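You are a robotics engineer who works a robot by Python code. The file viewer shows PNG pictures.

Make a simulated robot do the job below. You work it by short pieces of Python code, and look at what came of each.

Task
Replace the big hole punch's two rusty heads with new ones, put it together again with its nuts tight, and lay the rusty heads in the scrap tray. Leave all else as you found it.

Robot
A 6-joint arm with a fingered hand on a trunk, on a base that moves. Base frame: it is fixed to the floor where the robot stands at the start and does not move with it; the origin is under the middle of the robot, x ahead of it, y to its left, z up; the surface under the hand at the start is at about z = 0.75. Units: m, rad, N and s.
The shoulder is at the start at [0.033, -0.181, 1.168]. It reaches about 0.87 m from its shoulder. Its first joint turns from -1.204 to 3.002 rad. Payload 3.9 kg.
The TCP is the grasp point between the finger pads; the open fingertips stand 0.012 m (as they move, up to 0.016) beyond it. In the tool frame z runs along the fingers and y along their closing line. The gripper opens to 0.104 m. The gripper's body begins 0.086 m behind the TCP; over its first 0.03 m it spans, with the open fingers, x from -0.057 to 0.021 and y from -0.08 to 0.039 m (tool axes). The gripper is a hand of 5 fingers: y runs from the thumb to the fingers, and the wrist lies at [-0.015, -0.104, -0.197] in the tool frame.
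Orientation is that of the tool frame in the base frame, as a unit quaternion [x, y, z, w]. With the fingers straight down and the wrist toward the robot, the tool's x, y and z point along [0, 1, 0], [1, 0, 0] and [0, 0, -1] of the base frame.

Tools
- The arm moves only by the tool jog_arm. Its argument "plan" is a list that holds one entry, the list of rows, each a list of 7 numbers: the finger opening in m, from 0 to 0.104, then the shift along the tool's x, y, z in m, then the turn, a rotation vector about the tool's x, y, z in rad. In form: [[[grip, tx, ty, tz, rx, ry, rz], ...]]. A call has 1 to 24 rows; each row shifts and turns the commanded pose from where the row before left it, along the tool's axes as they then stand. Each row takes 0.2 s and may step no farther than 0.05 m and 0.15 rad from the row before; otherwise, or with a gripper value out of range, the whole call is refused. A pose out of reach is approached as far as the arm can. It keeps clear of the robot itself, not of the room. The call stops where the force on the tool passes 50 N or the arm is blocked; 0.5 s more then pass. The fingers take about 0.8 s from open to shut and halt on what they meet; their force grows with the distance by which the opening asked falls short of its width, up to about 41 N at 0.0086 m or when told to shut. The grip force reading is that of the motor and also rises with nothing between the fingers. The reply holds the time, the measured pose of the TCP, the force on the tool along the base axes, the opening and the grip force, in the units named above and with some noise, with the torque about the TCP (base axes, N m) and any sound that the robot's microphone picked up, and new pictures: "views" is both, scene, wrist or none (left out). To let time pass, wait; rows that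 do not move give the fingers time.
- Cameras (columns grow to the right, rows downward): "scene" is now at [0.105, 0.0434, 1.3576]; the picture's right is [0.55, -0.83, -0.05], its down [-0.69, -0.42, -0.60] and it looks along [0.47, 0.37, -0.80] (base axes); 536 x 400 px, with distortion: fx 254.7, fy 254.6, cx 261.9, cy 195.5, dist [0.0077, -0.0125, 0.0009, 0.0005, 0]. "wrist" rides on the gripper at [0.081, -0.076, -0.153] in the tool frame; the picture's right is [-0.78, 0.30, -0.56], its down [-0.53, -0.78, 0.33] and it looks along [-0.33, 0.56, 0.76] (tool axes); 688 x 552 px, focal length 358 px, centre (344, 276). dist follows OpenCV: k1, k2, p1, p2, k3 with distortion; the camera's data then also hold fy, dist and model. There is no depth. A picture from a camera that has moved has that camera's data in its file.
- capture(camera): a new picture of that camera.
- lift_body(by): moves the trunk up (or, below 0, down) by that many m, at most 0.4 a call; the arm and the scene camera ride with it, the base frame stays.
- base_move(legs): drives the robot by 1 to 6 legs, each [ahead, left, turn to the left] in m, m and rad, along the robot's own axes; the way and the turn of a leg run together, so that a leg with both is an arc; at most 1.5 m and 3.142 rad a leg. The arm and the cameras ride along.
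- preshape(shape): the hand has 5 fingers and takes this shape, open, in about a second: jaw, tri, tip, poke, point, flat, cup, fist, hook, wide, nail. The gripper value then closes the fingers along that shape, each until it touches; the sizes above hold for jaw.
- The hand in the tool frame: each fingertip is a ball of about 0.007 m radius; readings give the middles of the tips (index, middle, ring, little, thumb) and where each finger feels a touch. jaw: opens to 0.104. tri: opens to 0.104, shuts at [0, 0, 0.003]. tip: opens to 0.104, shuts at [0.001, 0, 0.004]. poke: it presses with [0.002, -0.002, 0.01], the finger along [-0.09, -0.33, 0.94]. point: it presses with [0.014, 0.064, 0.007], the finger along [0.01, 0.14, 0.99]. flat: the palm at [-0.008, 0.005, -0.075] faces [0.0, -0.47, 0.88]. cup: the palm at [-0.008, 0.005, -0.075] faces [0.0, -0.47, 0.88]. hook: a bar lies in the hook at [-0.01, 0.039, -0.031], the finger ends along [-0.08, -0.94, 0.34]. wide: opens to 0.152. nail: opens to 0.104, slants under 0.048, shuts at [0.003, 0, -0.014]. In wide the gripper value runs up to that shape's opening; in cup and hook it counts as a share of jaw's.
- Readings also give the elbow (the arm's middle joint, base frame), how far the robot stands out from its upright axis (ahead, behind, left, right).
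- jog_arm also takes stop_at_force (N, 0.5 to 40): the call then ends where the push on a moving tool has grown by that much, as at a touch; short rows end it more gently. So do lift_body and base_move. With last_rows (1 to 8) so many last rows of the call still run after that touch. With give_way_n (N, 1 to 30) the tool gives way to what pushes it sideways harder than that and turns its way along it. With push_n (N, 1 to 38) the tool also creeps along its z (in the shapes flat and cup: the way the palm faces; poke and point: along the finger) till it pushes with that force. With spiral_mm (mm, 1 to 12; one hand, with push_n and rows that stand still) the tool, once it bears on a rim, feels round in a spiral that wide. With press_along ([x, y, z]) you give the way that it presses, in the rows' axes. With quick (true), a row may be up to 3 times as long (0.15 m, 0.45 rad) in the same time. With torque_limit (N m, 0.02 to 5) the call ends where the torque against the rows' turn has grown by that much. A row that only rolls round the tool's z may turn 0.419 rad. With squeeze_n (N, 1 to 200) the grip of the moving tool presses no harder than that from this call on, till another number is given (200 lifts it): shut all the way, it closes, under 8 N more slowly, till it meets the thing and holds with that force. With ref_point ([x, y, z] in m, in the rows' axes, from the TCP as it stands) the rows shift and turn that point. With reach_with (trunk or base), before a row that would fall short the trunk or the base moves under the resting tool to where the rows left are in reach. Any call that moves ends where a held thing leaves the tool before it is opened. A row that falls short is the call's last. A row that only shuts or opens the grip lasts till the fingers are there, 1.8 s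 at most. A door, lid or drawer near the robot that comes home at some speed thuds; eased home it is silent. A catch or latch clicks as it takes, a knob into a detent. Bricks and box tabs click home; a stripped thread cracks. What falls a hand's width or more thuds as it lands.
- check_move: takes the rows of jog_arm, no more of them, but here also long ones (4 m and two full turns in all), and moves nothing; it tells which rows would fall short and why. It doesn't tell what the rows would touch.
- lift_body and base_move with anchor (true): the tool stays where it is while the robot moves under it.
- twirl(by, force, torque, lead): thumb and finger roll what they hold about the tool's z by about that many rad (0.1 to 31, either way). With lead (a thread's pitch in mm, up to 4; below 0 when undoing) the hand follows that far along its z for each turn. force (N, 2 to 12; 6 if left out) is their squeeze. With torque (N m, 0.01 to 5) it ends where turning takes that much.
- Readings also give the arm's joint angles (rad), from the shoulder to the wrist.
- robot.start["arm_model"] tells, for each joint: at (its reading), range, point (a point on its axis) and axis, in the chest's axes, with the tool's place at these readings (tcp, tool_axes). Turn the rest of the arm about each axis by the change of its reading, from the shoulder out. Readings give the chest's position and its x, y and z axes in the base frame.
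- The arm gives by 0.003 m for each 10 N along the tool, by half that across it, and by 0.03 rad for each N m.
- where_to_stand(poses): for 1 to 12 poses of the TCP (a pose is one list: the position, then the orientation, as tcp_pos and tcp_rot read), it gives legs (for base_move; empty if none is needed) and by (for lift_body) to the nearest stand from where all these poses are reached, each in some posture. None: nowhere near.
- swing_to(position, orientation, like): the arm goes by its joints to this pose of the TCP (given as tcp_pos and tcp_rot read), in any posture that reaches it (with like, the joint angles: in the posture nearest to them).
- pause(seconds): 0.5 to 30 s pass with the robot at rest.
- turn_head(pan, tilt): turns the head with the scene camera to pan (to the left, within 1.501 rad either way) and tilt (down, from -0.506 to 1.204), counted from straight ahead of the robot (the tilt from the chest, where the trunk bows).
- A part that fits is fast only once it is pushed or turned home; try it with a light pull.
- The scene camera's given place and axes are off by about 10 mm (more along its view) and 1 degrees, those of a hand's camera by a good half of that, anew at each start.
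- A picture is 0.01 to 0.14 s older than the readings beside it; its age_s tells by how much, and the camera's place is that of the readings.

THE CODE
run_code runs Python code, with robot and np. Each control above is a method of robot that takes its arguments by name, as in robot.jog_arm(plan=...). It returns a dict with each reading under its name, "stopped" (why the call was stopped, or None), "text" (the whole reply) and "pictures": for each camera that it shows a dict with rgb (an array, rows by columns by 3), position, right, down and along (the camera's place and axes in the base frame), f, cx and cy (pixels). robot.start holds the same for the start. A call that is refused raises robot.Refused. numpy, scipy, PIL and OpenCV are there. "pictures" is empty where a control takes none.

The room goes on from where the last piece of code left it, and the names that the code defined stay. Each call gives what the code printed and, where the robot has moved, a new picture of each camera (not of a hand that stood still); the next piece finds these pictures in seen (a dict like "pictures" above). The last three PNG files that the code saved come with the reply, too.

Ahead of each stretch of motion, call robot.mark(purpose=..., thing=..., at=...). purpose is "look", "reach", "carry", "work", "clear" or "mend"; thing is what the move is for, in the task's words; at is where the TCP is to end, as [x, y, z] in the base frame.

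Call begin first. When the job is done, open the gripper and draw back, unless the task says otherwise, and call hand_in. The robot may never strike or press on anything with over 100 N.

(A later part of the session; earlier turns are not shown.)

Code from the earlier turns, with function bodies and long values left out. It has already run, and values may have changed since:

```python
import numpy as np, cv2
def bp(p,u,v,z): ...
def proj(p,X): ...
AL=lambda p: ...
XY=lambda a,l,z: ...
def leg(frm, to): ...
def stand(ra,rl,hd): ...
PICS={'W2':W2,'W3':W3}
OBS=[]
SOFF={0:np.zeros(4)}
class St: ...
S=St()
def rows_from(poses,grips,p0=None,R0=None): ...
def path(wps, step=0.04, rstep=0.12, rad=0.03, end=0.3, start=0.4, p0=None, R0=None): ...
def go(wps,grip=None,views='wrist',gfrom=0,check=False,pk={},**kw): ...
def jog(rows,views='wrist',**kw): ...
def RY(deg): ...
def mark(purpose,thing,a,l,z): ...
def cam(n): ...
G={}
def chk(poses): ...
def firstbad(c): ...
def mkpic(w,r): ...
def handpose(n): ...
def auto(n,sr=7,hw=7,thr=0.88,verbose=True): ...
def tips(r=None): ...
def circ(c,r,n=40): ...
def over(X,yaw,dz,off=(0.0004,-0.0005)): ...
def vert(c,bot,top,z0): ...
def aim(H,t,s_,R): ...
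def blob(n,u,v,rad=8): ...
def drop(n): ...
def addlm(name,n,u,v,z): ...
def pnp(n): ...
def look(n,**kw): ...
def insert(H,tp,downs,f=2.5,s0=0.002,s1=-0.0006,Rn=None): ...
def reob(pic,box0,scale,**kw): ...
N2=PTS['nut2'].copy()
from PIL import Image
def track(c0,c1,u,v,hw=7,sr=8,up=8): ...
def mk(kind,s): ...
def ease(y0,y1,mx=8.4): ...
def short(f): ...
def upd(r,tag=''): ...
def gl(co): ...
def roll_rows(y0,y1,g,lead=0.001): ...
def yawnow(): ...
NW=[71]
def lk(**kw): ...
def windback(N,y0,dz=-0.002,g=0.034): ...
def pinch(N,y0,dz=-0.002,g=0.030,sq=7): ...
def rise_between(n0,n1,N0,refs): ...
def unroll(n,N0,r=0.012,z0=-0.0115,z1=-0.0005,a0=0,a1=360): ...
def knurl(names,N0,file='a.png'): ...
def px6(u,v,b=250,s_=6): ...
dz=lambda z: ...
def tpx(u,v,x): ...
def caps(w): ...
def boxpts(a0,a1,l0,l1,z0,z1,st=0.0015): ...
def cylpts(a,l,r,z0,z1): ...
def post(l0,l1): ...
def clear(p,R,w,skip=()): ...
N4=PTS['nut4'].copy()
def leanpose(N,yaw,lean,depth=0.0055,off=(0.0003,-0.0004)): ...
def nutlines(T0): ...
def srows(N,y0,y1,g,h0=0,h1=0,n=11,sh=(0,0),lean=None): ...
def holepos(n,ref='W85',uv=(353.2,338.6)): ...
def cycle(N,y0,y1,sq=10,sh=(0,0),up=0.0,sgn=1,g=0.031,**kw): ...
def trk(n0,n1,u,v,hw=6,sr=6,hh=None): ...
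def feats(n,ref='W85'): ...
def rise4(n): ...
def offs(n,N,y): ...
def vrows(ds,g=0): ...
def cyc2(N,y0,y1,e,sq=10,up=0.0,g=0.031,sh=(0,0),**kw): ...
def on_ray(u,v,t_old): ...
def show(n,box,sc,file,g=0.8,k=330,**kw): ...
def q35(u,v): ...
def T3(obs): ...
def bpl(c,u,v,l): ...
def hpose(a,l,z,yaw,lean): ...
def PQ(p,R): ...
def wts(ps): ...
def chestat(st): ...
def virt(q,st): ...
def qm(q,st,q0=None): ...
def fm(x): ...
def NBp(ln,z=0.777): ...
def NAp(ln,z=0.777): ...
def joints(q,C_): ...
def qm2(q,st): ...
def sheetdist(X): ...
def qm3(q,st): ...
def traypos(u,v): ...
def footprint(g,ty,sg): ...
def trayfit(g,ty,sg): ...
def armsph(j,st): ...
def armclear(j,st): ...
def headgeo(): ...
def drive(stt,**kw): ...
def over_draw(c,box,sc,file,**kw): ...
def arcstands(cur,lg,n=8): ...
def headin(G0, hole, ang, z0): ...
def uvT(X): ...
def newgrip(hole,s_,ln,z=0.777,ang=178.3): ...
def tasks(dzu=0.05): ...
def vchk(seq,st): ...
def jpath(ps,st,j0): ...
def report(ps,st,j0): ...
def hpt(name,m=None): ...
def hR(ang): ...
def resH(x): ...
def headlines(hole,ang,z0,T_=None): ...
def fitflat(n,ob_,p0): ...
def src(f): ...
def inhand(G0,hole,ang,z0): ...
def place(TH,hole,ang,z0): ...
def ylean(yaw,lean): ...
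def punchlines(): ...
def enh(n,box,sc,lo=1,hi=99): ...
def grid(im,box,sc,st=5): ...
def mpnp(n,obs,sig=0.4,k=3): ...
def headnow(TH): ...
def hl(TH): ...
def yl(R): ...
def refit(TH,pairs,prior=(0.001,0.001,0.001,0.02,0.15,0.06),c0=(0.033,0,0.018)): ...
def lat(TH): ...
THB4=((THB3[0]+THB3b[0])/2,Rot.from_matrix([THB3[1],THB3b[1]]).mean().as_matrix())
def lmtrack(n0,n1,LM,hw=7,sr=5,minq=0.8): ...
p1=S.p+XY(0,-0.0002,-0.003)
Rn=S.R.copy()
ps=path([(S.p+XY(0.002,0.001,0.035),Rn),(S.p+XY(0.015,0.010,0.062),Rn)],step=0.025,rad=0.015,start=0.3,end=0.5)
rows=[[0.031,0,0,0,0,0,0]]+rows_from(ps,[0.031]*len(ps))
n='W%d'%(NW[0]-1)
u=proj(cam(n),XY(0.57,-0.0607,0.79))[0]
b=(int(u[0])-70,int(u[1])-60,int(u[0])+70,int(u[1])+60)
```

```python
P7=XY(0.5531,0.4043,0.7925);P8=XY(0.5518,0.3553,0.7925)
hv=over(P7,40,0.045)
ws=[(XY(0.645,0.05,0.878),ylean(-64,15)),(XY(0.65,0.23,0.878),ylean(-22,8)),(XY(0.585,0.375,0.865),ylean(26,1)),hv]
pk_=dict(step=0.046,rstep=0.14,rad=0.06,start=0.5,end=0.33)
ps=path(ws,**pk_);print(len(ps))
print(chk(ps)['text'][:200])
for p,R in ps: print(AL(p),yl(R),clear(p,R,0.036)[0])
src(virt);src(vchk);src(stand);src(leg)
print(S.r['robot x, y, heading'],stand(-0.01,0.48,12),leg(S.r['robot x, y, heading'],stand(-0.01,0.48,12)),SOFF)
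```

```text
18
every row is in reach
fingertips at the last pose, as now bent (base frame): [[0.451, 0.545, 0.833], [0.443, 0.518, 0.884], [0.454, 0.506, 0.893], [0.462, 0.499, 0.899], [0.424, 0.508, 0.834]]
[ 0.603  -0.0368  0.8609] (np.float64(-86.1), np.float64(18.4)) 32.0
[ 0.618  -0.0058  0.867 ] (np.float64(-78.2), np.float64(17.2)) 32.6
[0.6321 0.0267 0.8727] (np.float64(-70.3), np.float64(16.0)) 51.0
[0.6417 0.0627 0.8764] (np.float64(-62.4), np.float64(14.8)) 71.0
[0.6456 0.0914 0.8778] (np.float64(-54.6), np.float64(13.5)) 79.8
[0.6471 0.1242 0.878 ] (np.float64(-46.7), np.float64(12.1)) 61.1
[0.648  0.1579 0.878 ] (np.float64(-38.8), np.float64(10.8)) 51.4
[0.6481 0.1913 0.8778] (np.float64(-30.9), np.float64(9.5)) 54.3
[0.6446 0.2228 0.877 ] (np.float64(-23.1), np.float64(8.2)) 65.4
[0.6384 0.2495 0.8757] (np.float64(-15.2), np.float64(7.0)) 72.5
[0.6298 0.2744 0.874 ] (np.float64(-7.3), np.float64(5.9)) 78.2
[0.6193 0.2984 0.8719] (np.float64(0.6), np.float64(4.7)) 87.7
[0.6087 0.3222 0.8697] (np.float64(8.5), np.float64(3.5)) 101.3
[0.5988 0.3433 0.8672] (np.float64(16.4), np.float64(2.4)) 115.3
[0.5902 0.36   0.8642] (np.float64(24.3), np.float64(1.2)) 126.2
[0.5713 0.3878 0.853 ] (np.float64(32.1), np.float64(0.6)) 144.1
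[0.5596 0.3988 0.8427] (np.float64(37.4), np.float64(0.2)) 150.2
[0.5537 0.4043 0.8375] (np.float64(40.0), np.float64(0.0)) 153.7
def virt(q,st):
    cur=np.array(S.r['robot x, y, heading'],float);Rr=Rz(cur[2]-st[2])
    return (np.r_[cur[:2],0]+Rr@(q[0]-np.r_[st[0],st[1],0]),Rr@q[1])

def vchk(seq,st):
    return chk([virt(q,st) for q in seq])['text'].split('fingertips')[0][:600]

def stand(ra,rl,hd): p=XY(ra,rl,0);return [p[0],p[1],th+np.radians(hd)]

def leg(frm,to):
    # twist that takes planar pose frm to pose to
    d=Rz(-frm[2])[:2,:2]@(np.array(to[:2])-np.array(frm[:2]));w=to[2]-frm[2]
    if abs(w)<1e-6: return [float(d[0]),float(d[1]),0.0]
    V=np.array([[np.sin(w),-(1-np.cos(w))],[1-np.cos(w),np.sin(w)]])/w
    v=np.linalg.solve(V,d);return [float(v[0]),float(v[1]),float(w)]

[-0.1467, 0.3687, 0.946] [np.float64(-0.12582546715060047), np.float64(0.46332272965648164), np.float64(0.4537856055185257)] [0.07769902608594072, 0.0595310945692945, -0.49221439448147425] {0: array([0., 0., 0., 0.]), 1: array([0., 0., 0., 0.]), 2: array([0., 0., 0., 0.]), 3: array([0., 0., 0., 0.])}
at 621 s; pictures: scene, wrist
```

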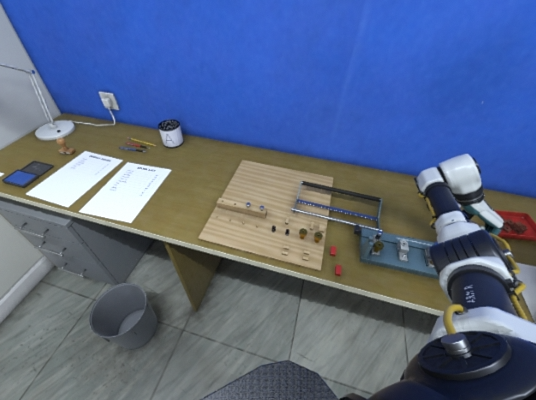

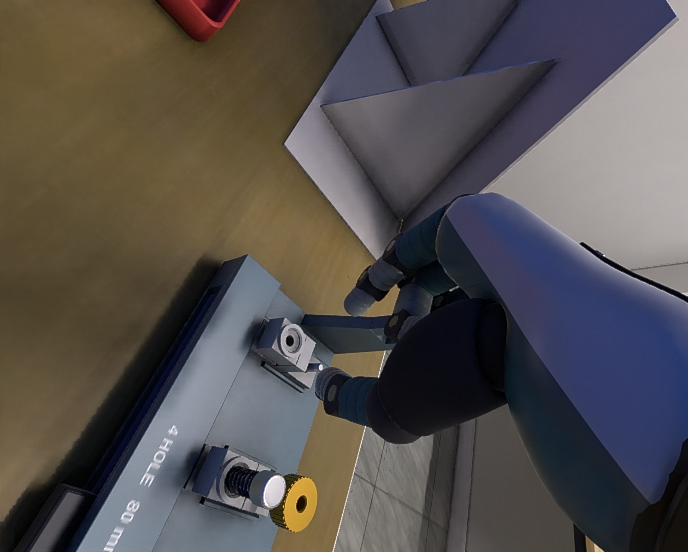

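```python
hv=over(P7,55,0.045)
ws=[(XY(0.645,0.05,0.878),ylean(-62,15)),(XY(0.65,0.23,0.878),ylean(-15,8)),(XY(0.585,0.375,0.865),ylean(40,1)),hv]
ps=path(ws,**pk_);c=chk(ps);print(len(ps),c['text'][:60]);assert firstbad(c) is None
mark('reach','thumb nut 2',0.5531,0.4043,0.7905)
r=go(ws,grip=0.036,pk=pk_,views=None)
r=drive((-0.01,0.48,12),anchor=True)
S.st=4;SOFF[4]=np.zeros(4)
_=lk();n='W%d'%(NW[0]-1);print([(o[0]) for o in OBS if o[1]==n])
u=proj(cam(n),P7)[0];b=(int(u[0])-100,int(u[1])-80,int(u[0])+100,int(u[1])+140)
over_draw(cam(n),b,4.5,'c.png',lines=nutlines(P7)+nutlines(P8))
```

```text
20 every row is in reach
fingertips at the last pose, as now be
t 626.0 stop None | al [0.5514 0.406  0.8364] d [ 0.  -0.6  1.5] yaw 55.3 tilt [-0.     0.003] F [-0.6 -0.9  0.2] T [-0.03 -0.04 -0.02] w 0.0343 gf 0.1 q [0.086, 0.717, 0.0, 1.866, 0.787, -1.189, -0.066]
leg [ 0.078  0.06  -0.492]
t 630.8 stop None | al [0.55   0.404  0.8355] d [ 1.3 -0.5  2. ] yaw 55.4 tilt [-0.005  0.005] F [-0.1 -0.1 -0.4] T [-0.   -0.02 -0.03] w 0.0343 gf 0.0 q [0.433, 0.108, 0.0, 1.688, 0.536, -1.574, -0.63]
stand [-0.0129  0.4816] 12.07
  look W141 12 pts; perr [-0.2 -0.2  0.4] [-1.   0.4 -1.3] hand [0.5509 0.4034 0.8371] tilt [-0.0041  0.0037] yaw 55.31
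['nestR1', 'nestR2', 'nestR3', 'nestR4', 'nestR5', 'nestR6', 'restC1', 'restC2', 'hole1', 'hole2', 'hole4', 'blkBL']
at 631 s; pictures: scene, wrist, c.png
```

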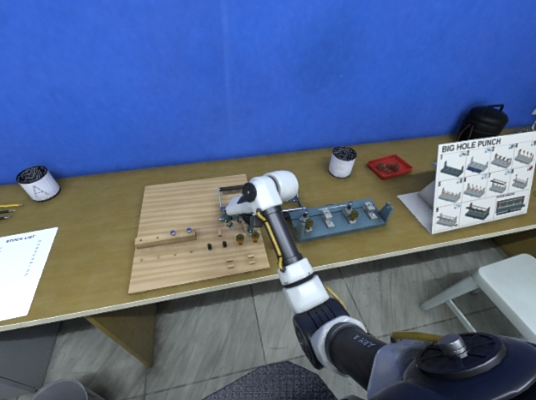

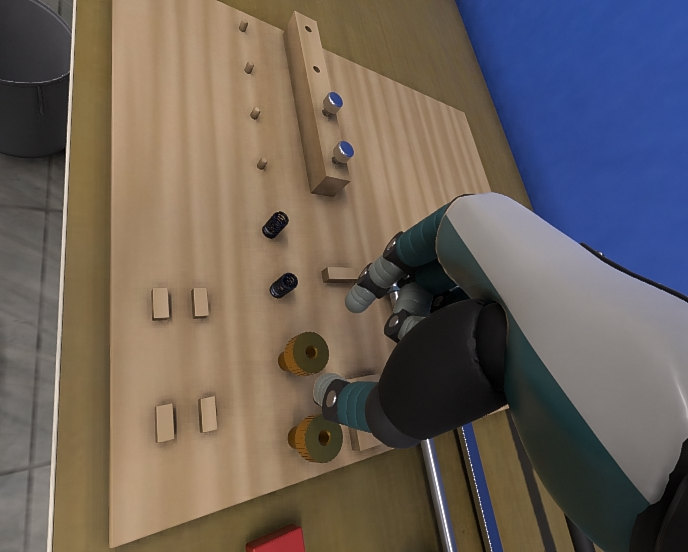

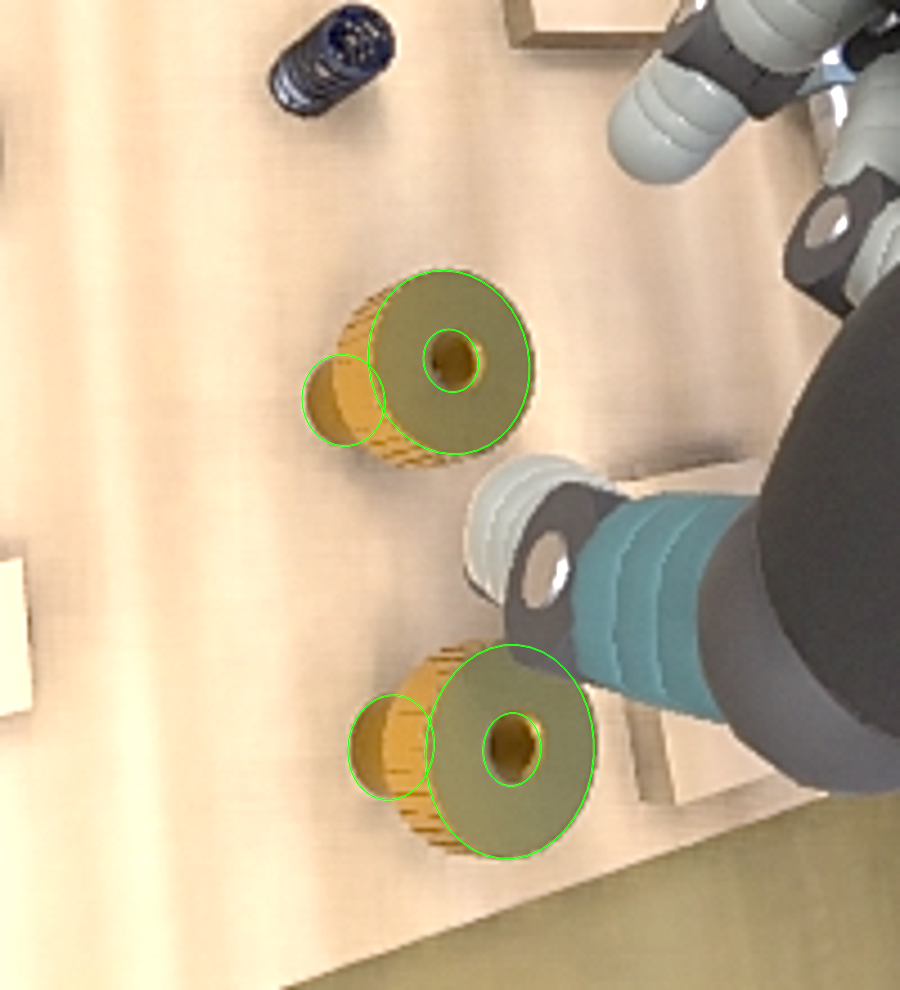

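```python
P7=bp(cam(n),b[0]+452.5/4.5,b[1]+361.5/4.5,0.7925);P8=bp(cam(n),b[0]+512/4.5,b[1]+751/4.5,0.7925);print(AL(P7),AL(P8))
t=over(P7,55,-0.002,off=(0.0005,-0.0008))
r=go([(t[0]+dz(0.02),t[1]),t],grip=0.034,pk=dict(step=0.014,rad=0.008),stop_at_force=3)
_=lk();n='W%d'%(NW[0]-1)
print('off',np.round(RY(55).T@(S.p-t[0])*1000,1))
over_draw(cam(n),(280,280,400,400),7,'c.png',lines=nutlines(P7))
```

```text
[0.5533 0.4041 0.7925] [0.5518 0.355  0.7925]
t 633.2 stop None | al [0.5536 0.4051 0.7893] d [-0.  -1.8  0.7] yaw 54.9 tilt [0.002 0.004] F [ 0.1 -0.  -1.1] T [ 0.01 -0.    0.03] w 0.0328 gf 0.1 q [0.403, 0.094, 0.0, 1.578, 0.52, -1.443, -0.695]
  look W142 7 pts; perr [0.2 0.2 0.1] [-1.   0.5 -1.2] hand [0.554  0.4043 0.7899] tilt [0.0022 0.0025] yaw 54.79
off [ 0.1 -0.2  0.6]
at 633 s; pictures: scene, wrist, c.png
```

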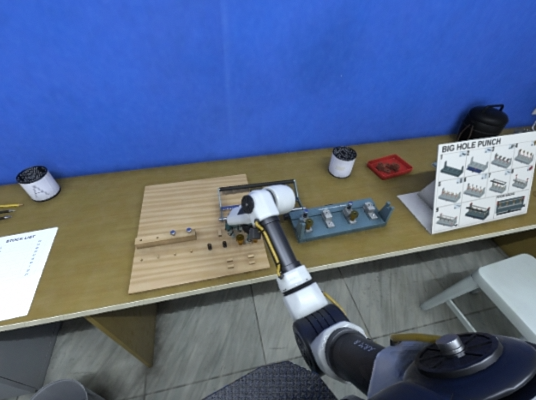

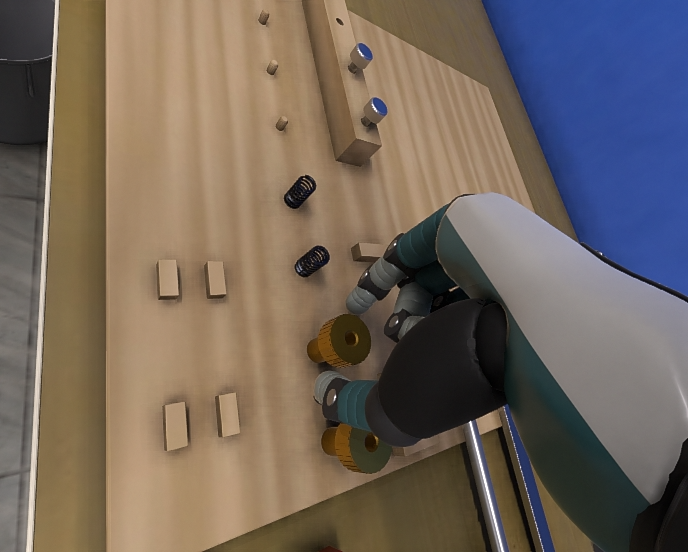

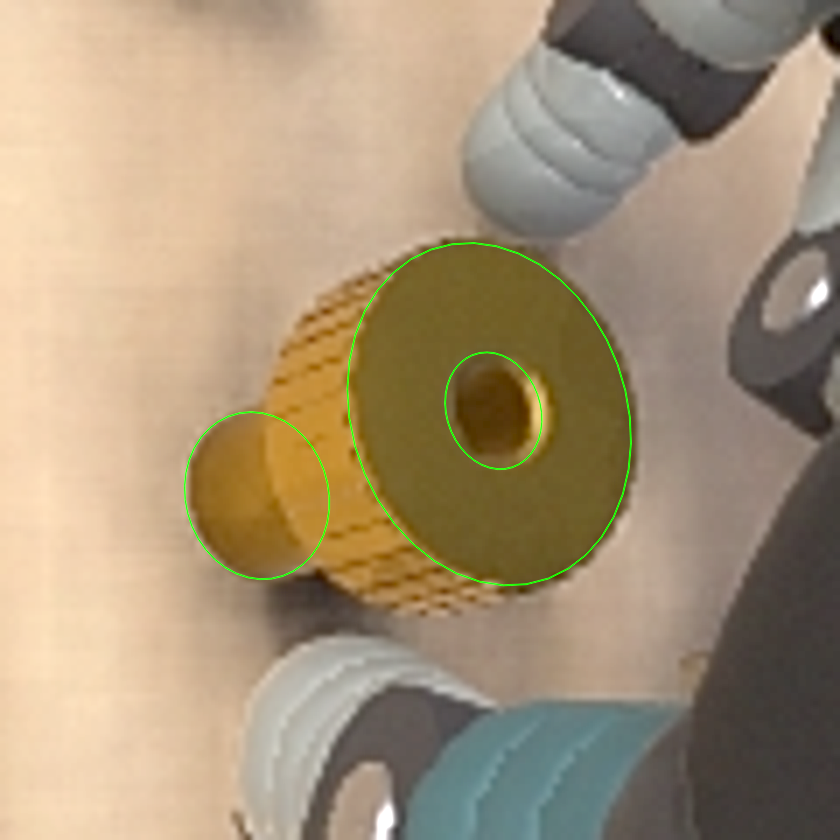

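```python
r=jog([[0,0,0,0,0,0,0]],squeeze_n=9)
_=lk();n0='W%d'%(NW[0]-1);print(r['fingertips'][0],r['fingertips'][4])
G['nut2_pick']=(S.p.copy(),S.R.copy())
over_draw(cam(n0),(280,280,400,400),7,'a.png',lines=nutlines(P7))
def held(G0,X): return S.p+S.R@(G0[1].T@(np.array(X)-G0[0]))
mark('carry','thumb nut 2',0.5475,0.099,0.8186)
r=jog(vrows([0.003,0.007,0.012,0.010]))
_=lk();n='W%d'%(NW[0]-1);print(r['fingertips'][0],r['fingertips'][4])
over_draw(cam(n),(280,280,400,400),7,'c.png',lines=[[held(G['nut2_pick'],x) for x in L] for L in nutlines(P7)])
```

```text
t 634.7 stop None | al [0.5536 0.4052 0.7892] d [ 0.1 -1.9  0.9] yaw 54.9 tilt [0.002 0.004] F [-0.4 -0.4  0.9] T [-0.01  0.01  0.02] w 0.0195 gf 8.7 q [0.403, 0.094, 0.0, 1.578, 0.52, -1.443, -0.695]
   > mean force: [0.04, 0.0, 0.12]
   > touch: [[-0.0014, 0.0107, 0.0041], -, -, -, [0.0028, -0.0132, 0.0034]]
  look W143 7 pts; perr [0.3 0.1 0.2] [-0.6  0.4 -1.3] hand [0.5541 0.4043 0.79  ] tilt [0.0025 0.0029] yaw 54.78
[-0.0001, 0.0153, 0.0038] [-0.0001, -0.019, 0.0034]
t 635.9 stop None | al [0.5531 0.4046 0.8213] d [ 1.6 -0.3  1.1] yaw 54.8 tilt [0.004 0.004] F [-1.  -0.3  0.8] T [-0.    0.03 -0.02] w 0.0183 gf 9.1 q [0.422, 0.101, 0.0, 1.655, 0.522, -1.525, -0.648]
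   > touch: [[-0.0003, 0.011, 0.0029], -, -, -, [0.0011, -0.0132, 0.0037]]
  look W144 9 pts; perr [ 0.5 -0.1  0.5] [-0.6  0.2 -0.4] hand [0.5539 0.4043 0.8229] tilt [0.004  0.0026] yaw 54.80
[-0.0001, 0.0153, 0.0038] [0.0002, -0.0193, 0.0027]
at 636 s; pictures: scene, wrist, a.png, c.png
```

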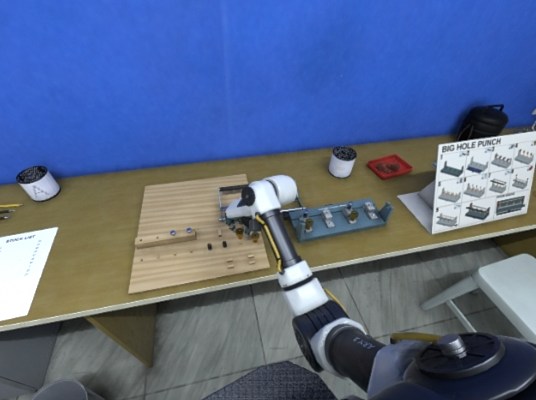

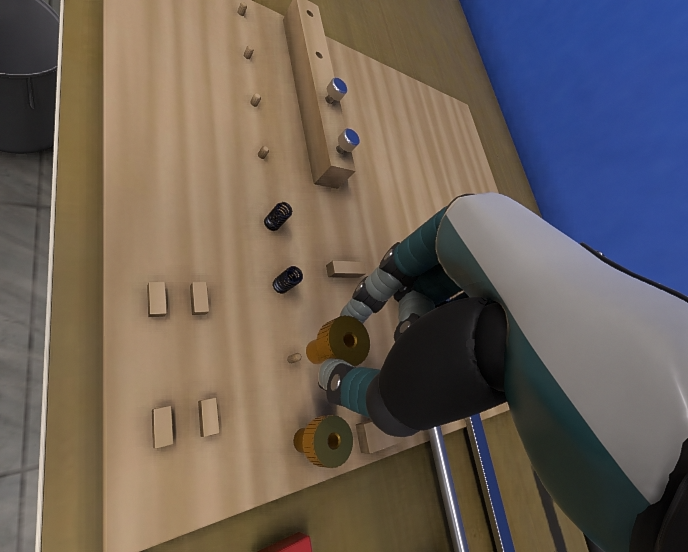

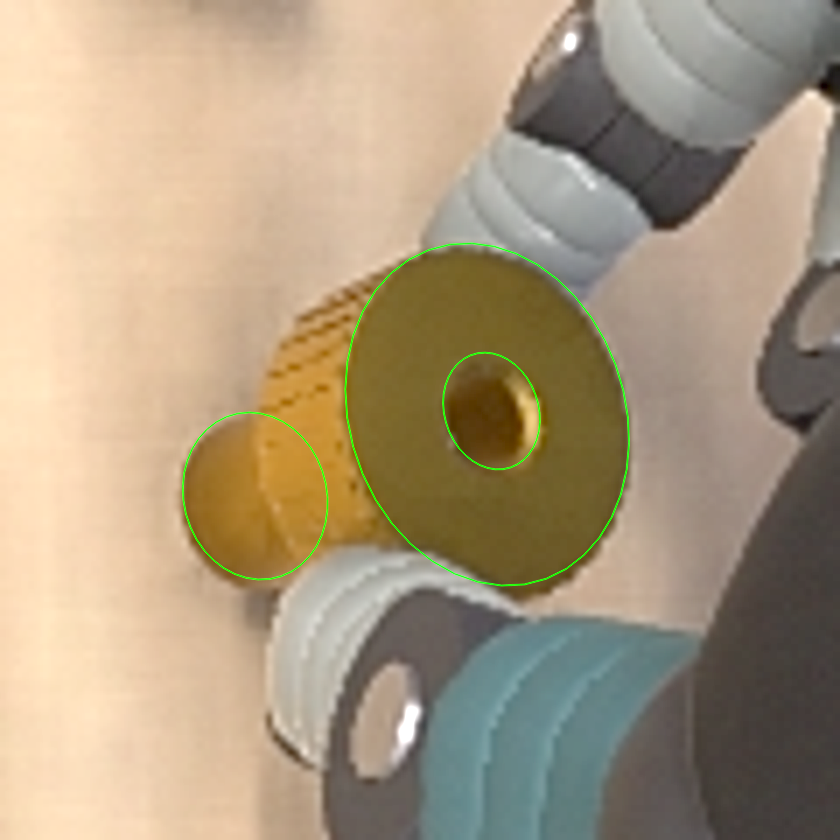

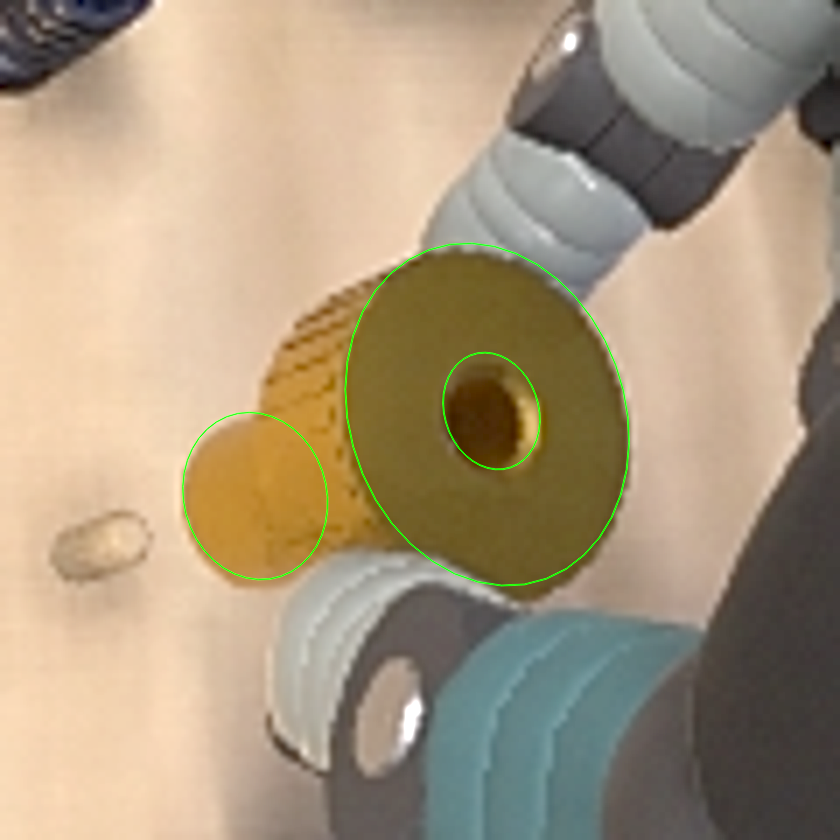

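```python
G0=G['nut2_pick']
top_t=on_ray(350.1,340.0,G0[1].T@(P7-G0[0]));foot_t=on_ray(316.3,351.9,G0[1].T@(P7-dz(0.034)-G0[0]));print(top_t,foot_t)
ST2=XY(0.5475,0.099,0.796)
Rn=RY(60);hv=(ST2+dz(0.012)-Rn@foot_t,Rn);print(AL(hv[0]))
ws=[(XY(0.565,0.375,0.875),RY(55)),(XY(0.578,0.21,0.888),RY(57)),(hv[0]+XY(0.008,0.012,0.04),RY(60)),hv]
pk_=dict(step=0.036,rstep=0.14,rad=0.04,start=0.4,end=0.25)
ps=path(ws,**pk_);c=chk(ps);print(len(ps),c['text'][:60]);assert firstbad(c) is None
print([clear(p,R,0.02)[0] for p,R in ps])
r=go(ws,grip=0,pk=pk_)
_=lk();n='W%d'%(NW[0]-1);print([(o[0]) for o in OBS if o[1]==n])
print('foot',AL(S.p+S.R@foot_t),'top',AL(S.p+S.R@top_t))
def heldnut(top_t,foot_t):
    T_=S.p+S.R@top_t;F_=S.p+S.R@foot_t
    return [circ(T_,0.0123),circ(T_,0.0042),circ(F_,0.0068)]
over_draw(cam(n),(250,280,400,420),6.5,'c.png',lines=heldnut(top_t,foot_t)+[circ(ST2,0.003)]+headlines((0.5475,0.099),0,0.7745)[-3:])
show(n,(250,280,400,420),6.5,'b.png')
```

```text
[ 0.0003 -0.0013 -0.0023] [ 0.0004 -0.0014  0.0317]
[0.5485 0.1001 0.8397]
13 every row is in reach
fingertips at the last pose, as now be
[np.float64(142.2), np.float64(137.1), np.float64(117.2), np.float64(89.3), np.float64(61.6), np.float64(39.6), np.float64(34.4), np.float64(42.8), np.float64(42.7), np.float64(49.0), np.float64(54.2), np.float64(50.3), np.float64(48.3)]
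t 639.6 stop None | al [0.5515 0.1007 0.8392] d [-1.8 -1.4  1.3] yaw 60.1 tilt [-0.007 -0.005] F [ 0.1 -0.7 -0.3] T [-0.02 -0.01  0.  ] w 0.0181 gf 9.1 q [0.41, 0.862, 0.0, 1.293, 1.351, -1.426, -1.042]
   > touch: [[-0.0009, 0.0106, 0.0037], -, -, -, [0.0004, -0.0129, 0.0027]]
  look W145 5 pts; perr [-0.2  0.2  0.1] [-0.2 -0.3  2.4] hand [0.5503 0.1001 0.8401] tilt [-0.006  -0.0063] yaw 60.20
['restB1', 'tab3L', 'pin1', 'seam1b', 'speckE']
foot [0.549  0.0989 0.8084] top [0.5494 0.0992 0.8424]
at 640 s; pictures: scene, wrist, c.png, b.png
```

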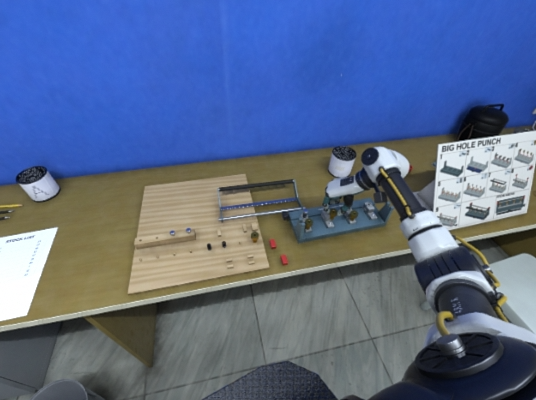

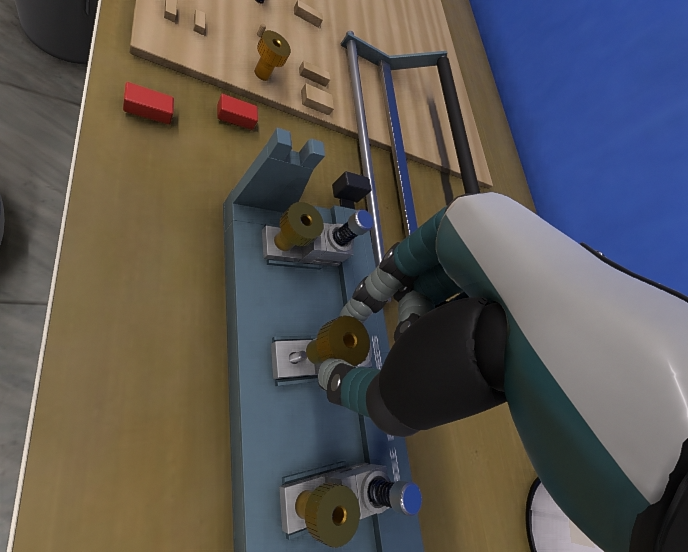

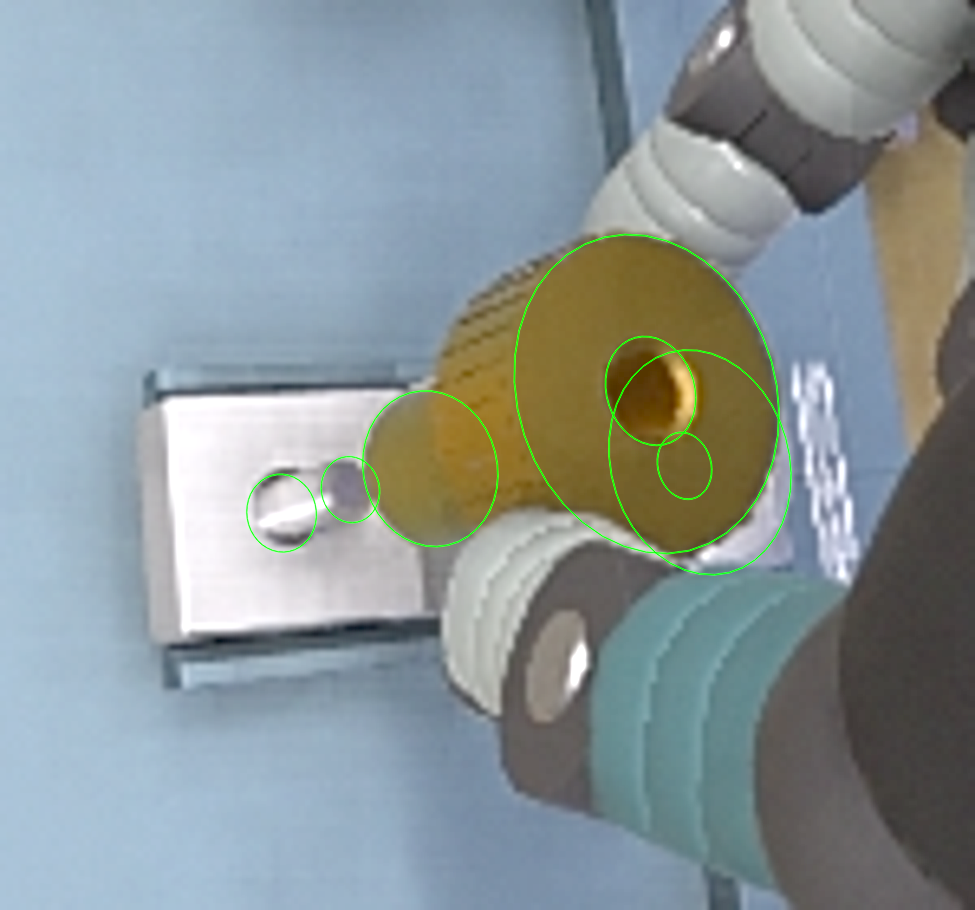

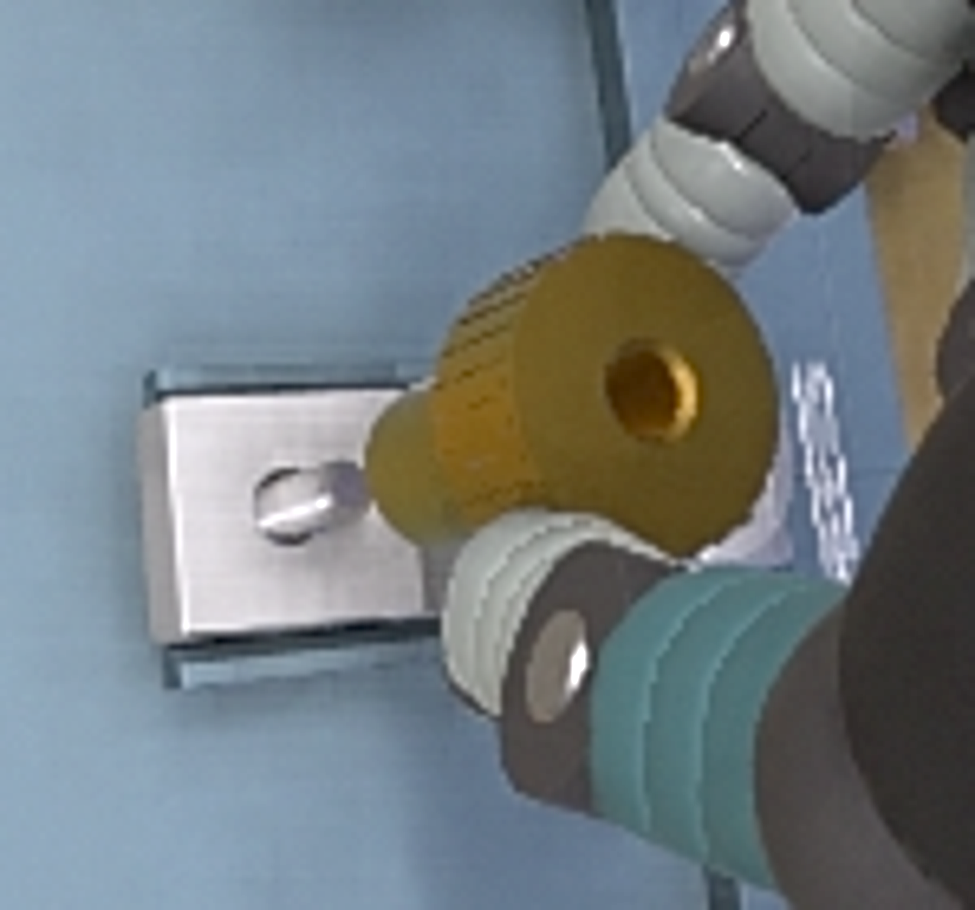

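```python
H=bp(cam(n),250+348.5/6.5,280+487.5/6.5,0.796);print(AL(H))
Rn=RY(60)
p0=H-Rn@foot_t
ps=[(p0+dz(k),Rn) for k in (0.007,0.003,0.001,-0.001,-0.004,-0.007,-0.009,-0.0105,-0.012)]
r=jog(rows_from(ps,[0]*len(ps)),stop_at_force=2.5)
_=lk();n='W%d'%(NW[0]-1)
print('foot',AL(S.p+S.R@foot_t),'top',AL(S.p+S.R@top_t))
over_draw(cam(n),(250,280,400,420),6.5,'c.png',lines=heldnut(top_t,foot_t)+[circ(XY(0.5475,0.099,0.782),0.0068)])
```

```text
[0.5473 0.0991 0.796 ]
t 642.3 stop stopped in row 9: the force on the tool changed by as much as was asked; the commanded pose now lies on the row's line, as far along as the tool got | al [0.549  0.0995 0.8167] d [-0.2  0.7  1.3] yaw 60.1 tilt [0.002 0.001] F [2.  0.2 0.5] T [ 0.    0.01 -0.02] w 0.018 gf 8.7 q [0.394, 0.84, 0.0, 1.251, 1.347, -1.389, -1.093]
   > touch: [[-0.001, 0.0107, 0.0042], -, -, -, [0.0007, -0.013, 0.0028]]
   > stopped in row 9: the force on the tool changed by as much as was asked; the commanded pose now lies on the row's line, as far along as the tool got
  look W146 5 pts; perr [-0.   0.4  0.1] [-0.  -0.   1.5] hand [0.5483 0.1003 0.8176] tilt [0.0027 0.0007] yaw 60.17
foot [0.5474 0.0993 0.7859] top [0.5475 0.0993 0.8199]
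at 642 s; pictures: scene, wrist, c.png
```

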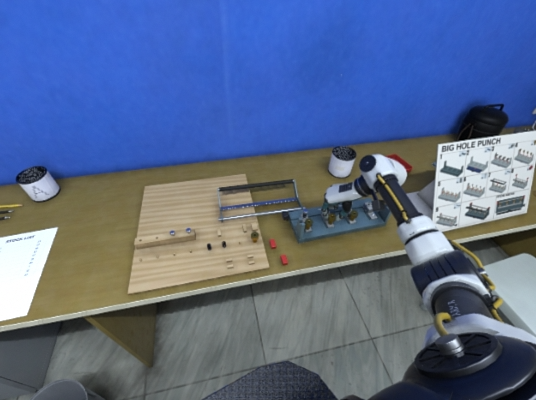

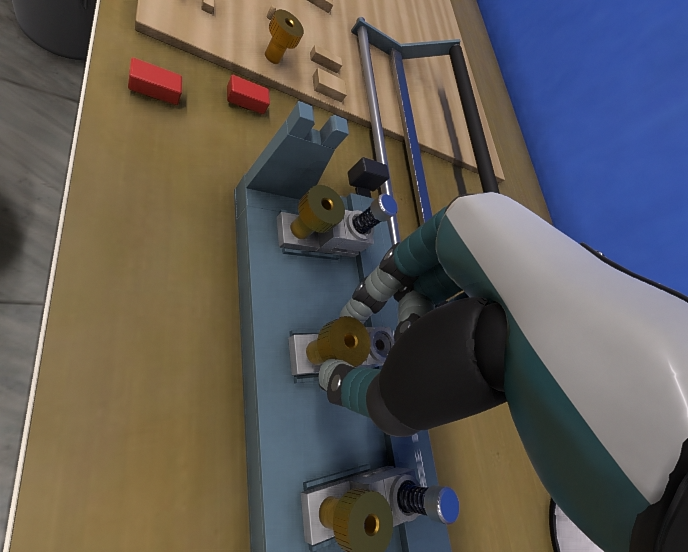

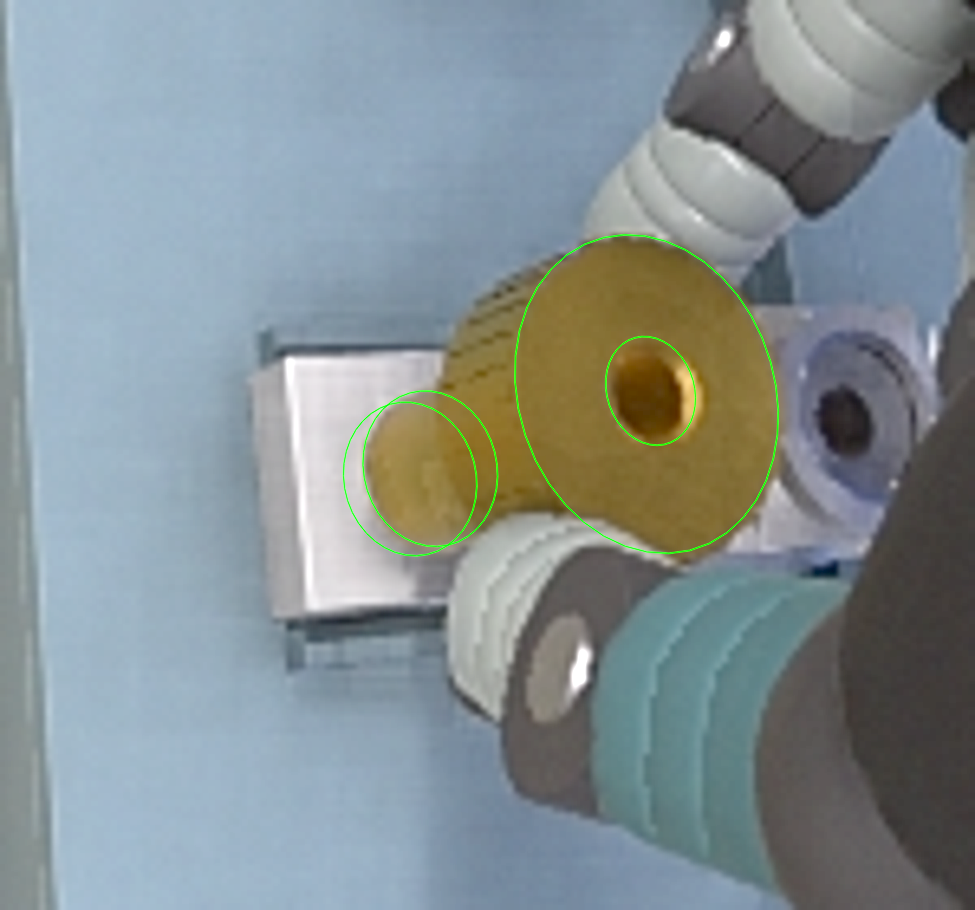

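```python
mark('work','thumb nut 2',0.5475,0.099,0.8138)
OFFN=np.array([0.0004,-0.0012,0])
def vstroke(y0,y1,g,d0=np.zeros(3),d1=np.zeros(3),lead=0.001,off=None,mx=8.4):
    # rows that turn the upright hand about the nut's axis; d0 is added early, d1 spread over the stroke (world vectors)
    off=OFFN if off is None else off
    ys=ease(y0,y1,mx);ps=[]
    for i,y in enumerate(ys):
        t=(y-y0)/(y1-y0)
        ps.append((-RY(y)@off+d0*min(1,(i+1)/2)+d1*t+dz(lead*(y-y0)/360),RY(y)))
    return rows_from(ps,[g]*len(ps),p0=-RY(y0)@off,R0=RY(y0))
rows=vstroke(60,-100,0,d0=XY(0.0004,0,0));print(len(rows))
print(robot.check_move(plan=[rows])['text'][:50])
r=jog(rows,push_n=2)
_=lk();n='W%d'%(NW[0]-1);print(r['fingertips'][0],r['fingertips'][4])
print('foot',AL(S.p+S.R@foot_t),'top',AL(S.p+S.R@top_t))
over_draw(cam(n),(250,280,400,420),6.5,'c.png',lines=heldnut(top_t,foot_t)+[circ(XY(0.5475,0.099,0.782),0.0068)])
```

```text
22
every row is in reach
fingertips at the last pose,
t 647.2 stop None | al [0.5458 0.0976 0.8158] d [1.1 0.9 1.3] yaw -99.9 tilt [0.005 0.004] F [ 1.7  0.3 -0.1] T [-0.02 -0.    0.  ] w 0.018 gf 9.2 q [0.543, 0.332, 0.0, 1.183, -0.353, -1.824, 1.702]
   > touch: [[-0.0005, 0.0112, 0.0038], -, -, -, [0.0016, -0.0125, 0.0027]]
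  look W147 3 pts; perr [0.3 0.  0.4] [ 0.  -0.2  0.7] hand [0.5468 0.0975 0.817 ] tilt [0.0056 0.0045] yaw -99.85
[-0.0001, 0.0153, 0.0038] [-0.0001, -0.0174, 0.0026]
foot [0.5476 0.099  0.7853] top [0.5473 0.0987 0.8193]
at 647 s; pictures: scene, wrist, c.png
```

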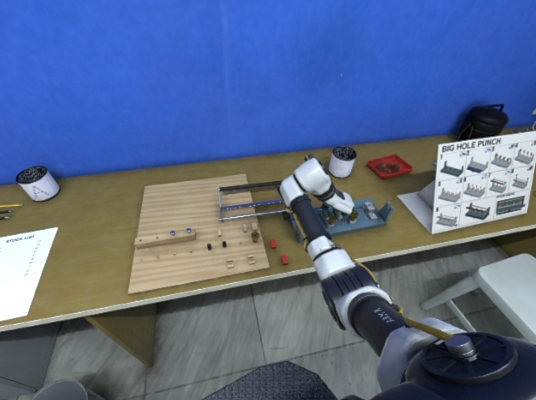

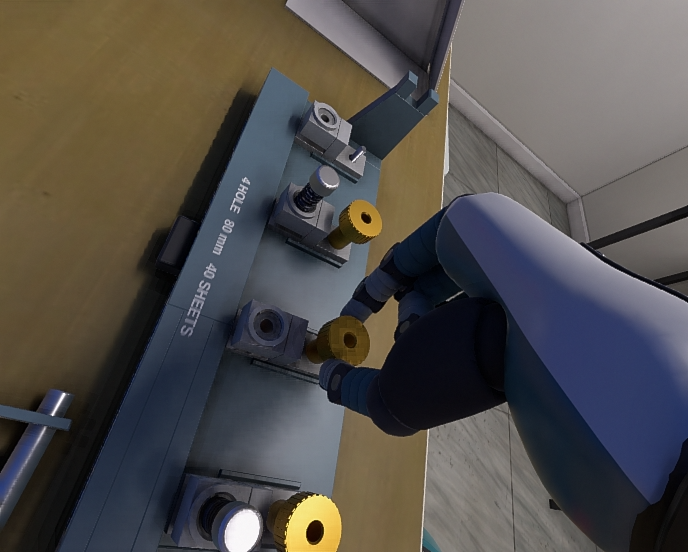

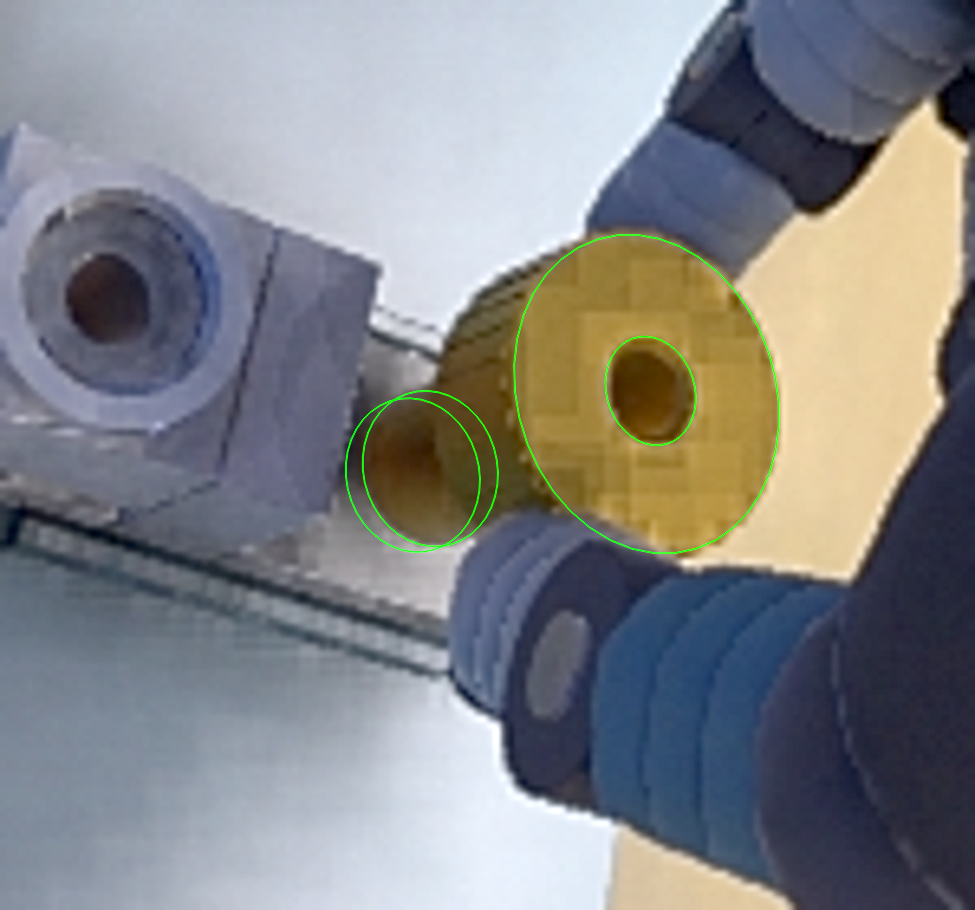

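```python
def vback(y0,y1,g=0.033,d1=np.zeros(3)):
    rows=[[g,0,0,0,0,0,0]]+vstroke(y0,y1,g,d1=d1,lead=0)
    return rows
r=jog(vback(-100,60))
_=lk();n='W%d'%(NW[0]-1)
c_=cam(n);print('hand off',np.round(RY(60).T@(S.p+S.R@OFFN-XY(0.5475,0.099,0.8173))*1000,1))
over_draw(cam(n),(270,280,400,400),7.5,'c.png',lines=nutlines(XY(0.5475,0.099,0.8196)))
show(n,(270,280,400,400),7.5,'b.png')
```

```text
t 653.1 stop None | al [0.5475 0.1014 0.8174] d [-0.4  0.4 -1.4] yaw 60.4 tilt [0.    0.007] F [-0.4  0.1 -0.1] T [ 0.01 -0.04  0.  ] w 0.0316 gf 0.0 q [0.396, 0.838, 0.0, 1.246, 1.353, -1.393, -1.1]
  look W148 7 pts; perr [ 0.2  0.2 -0.1] [-0.8  0.6  1.5] hand [0.5471 0.1015 0.8166] tilt [-0.001   0.0059] yaw 60.42
hand off [2.  0.8 0.7]
at 653 s; pictures: scene, wrist, c.png, b.png
```

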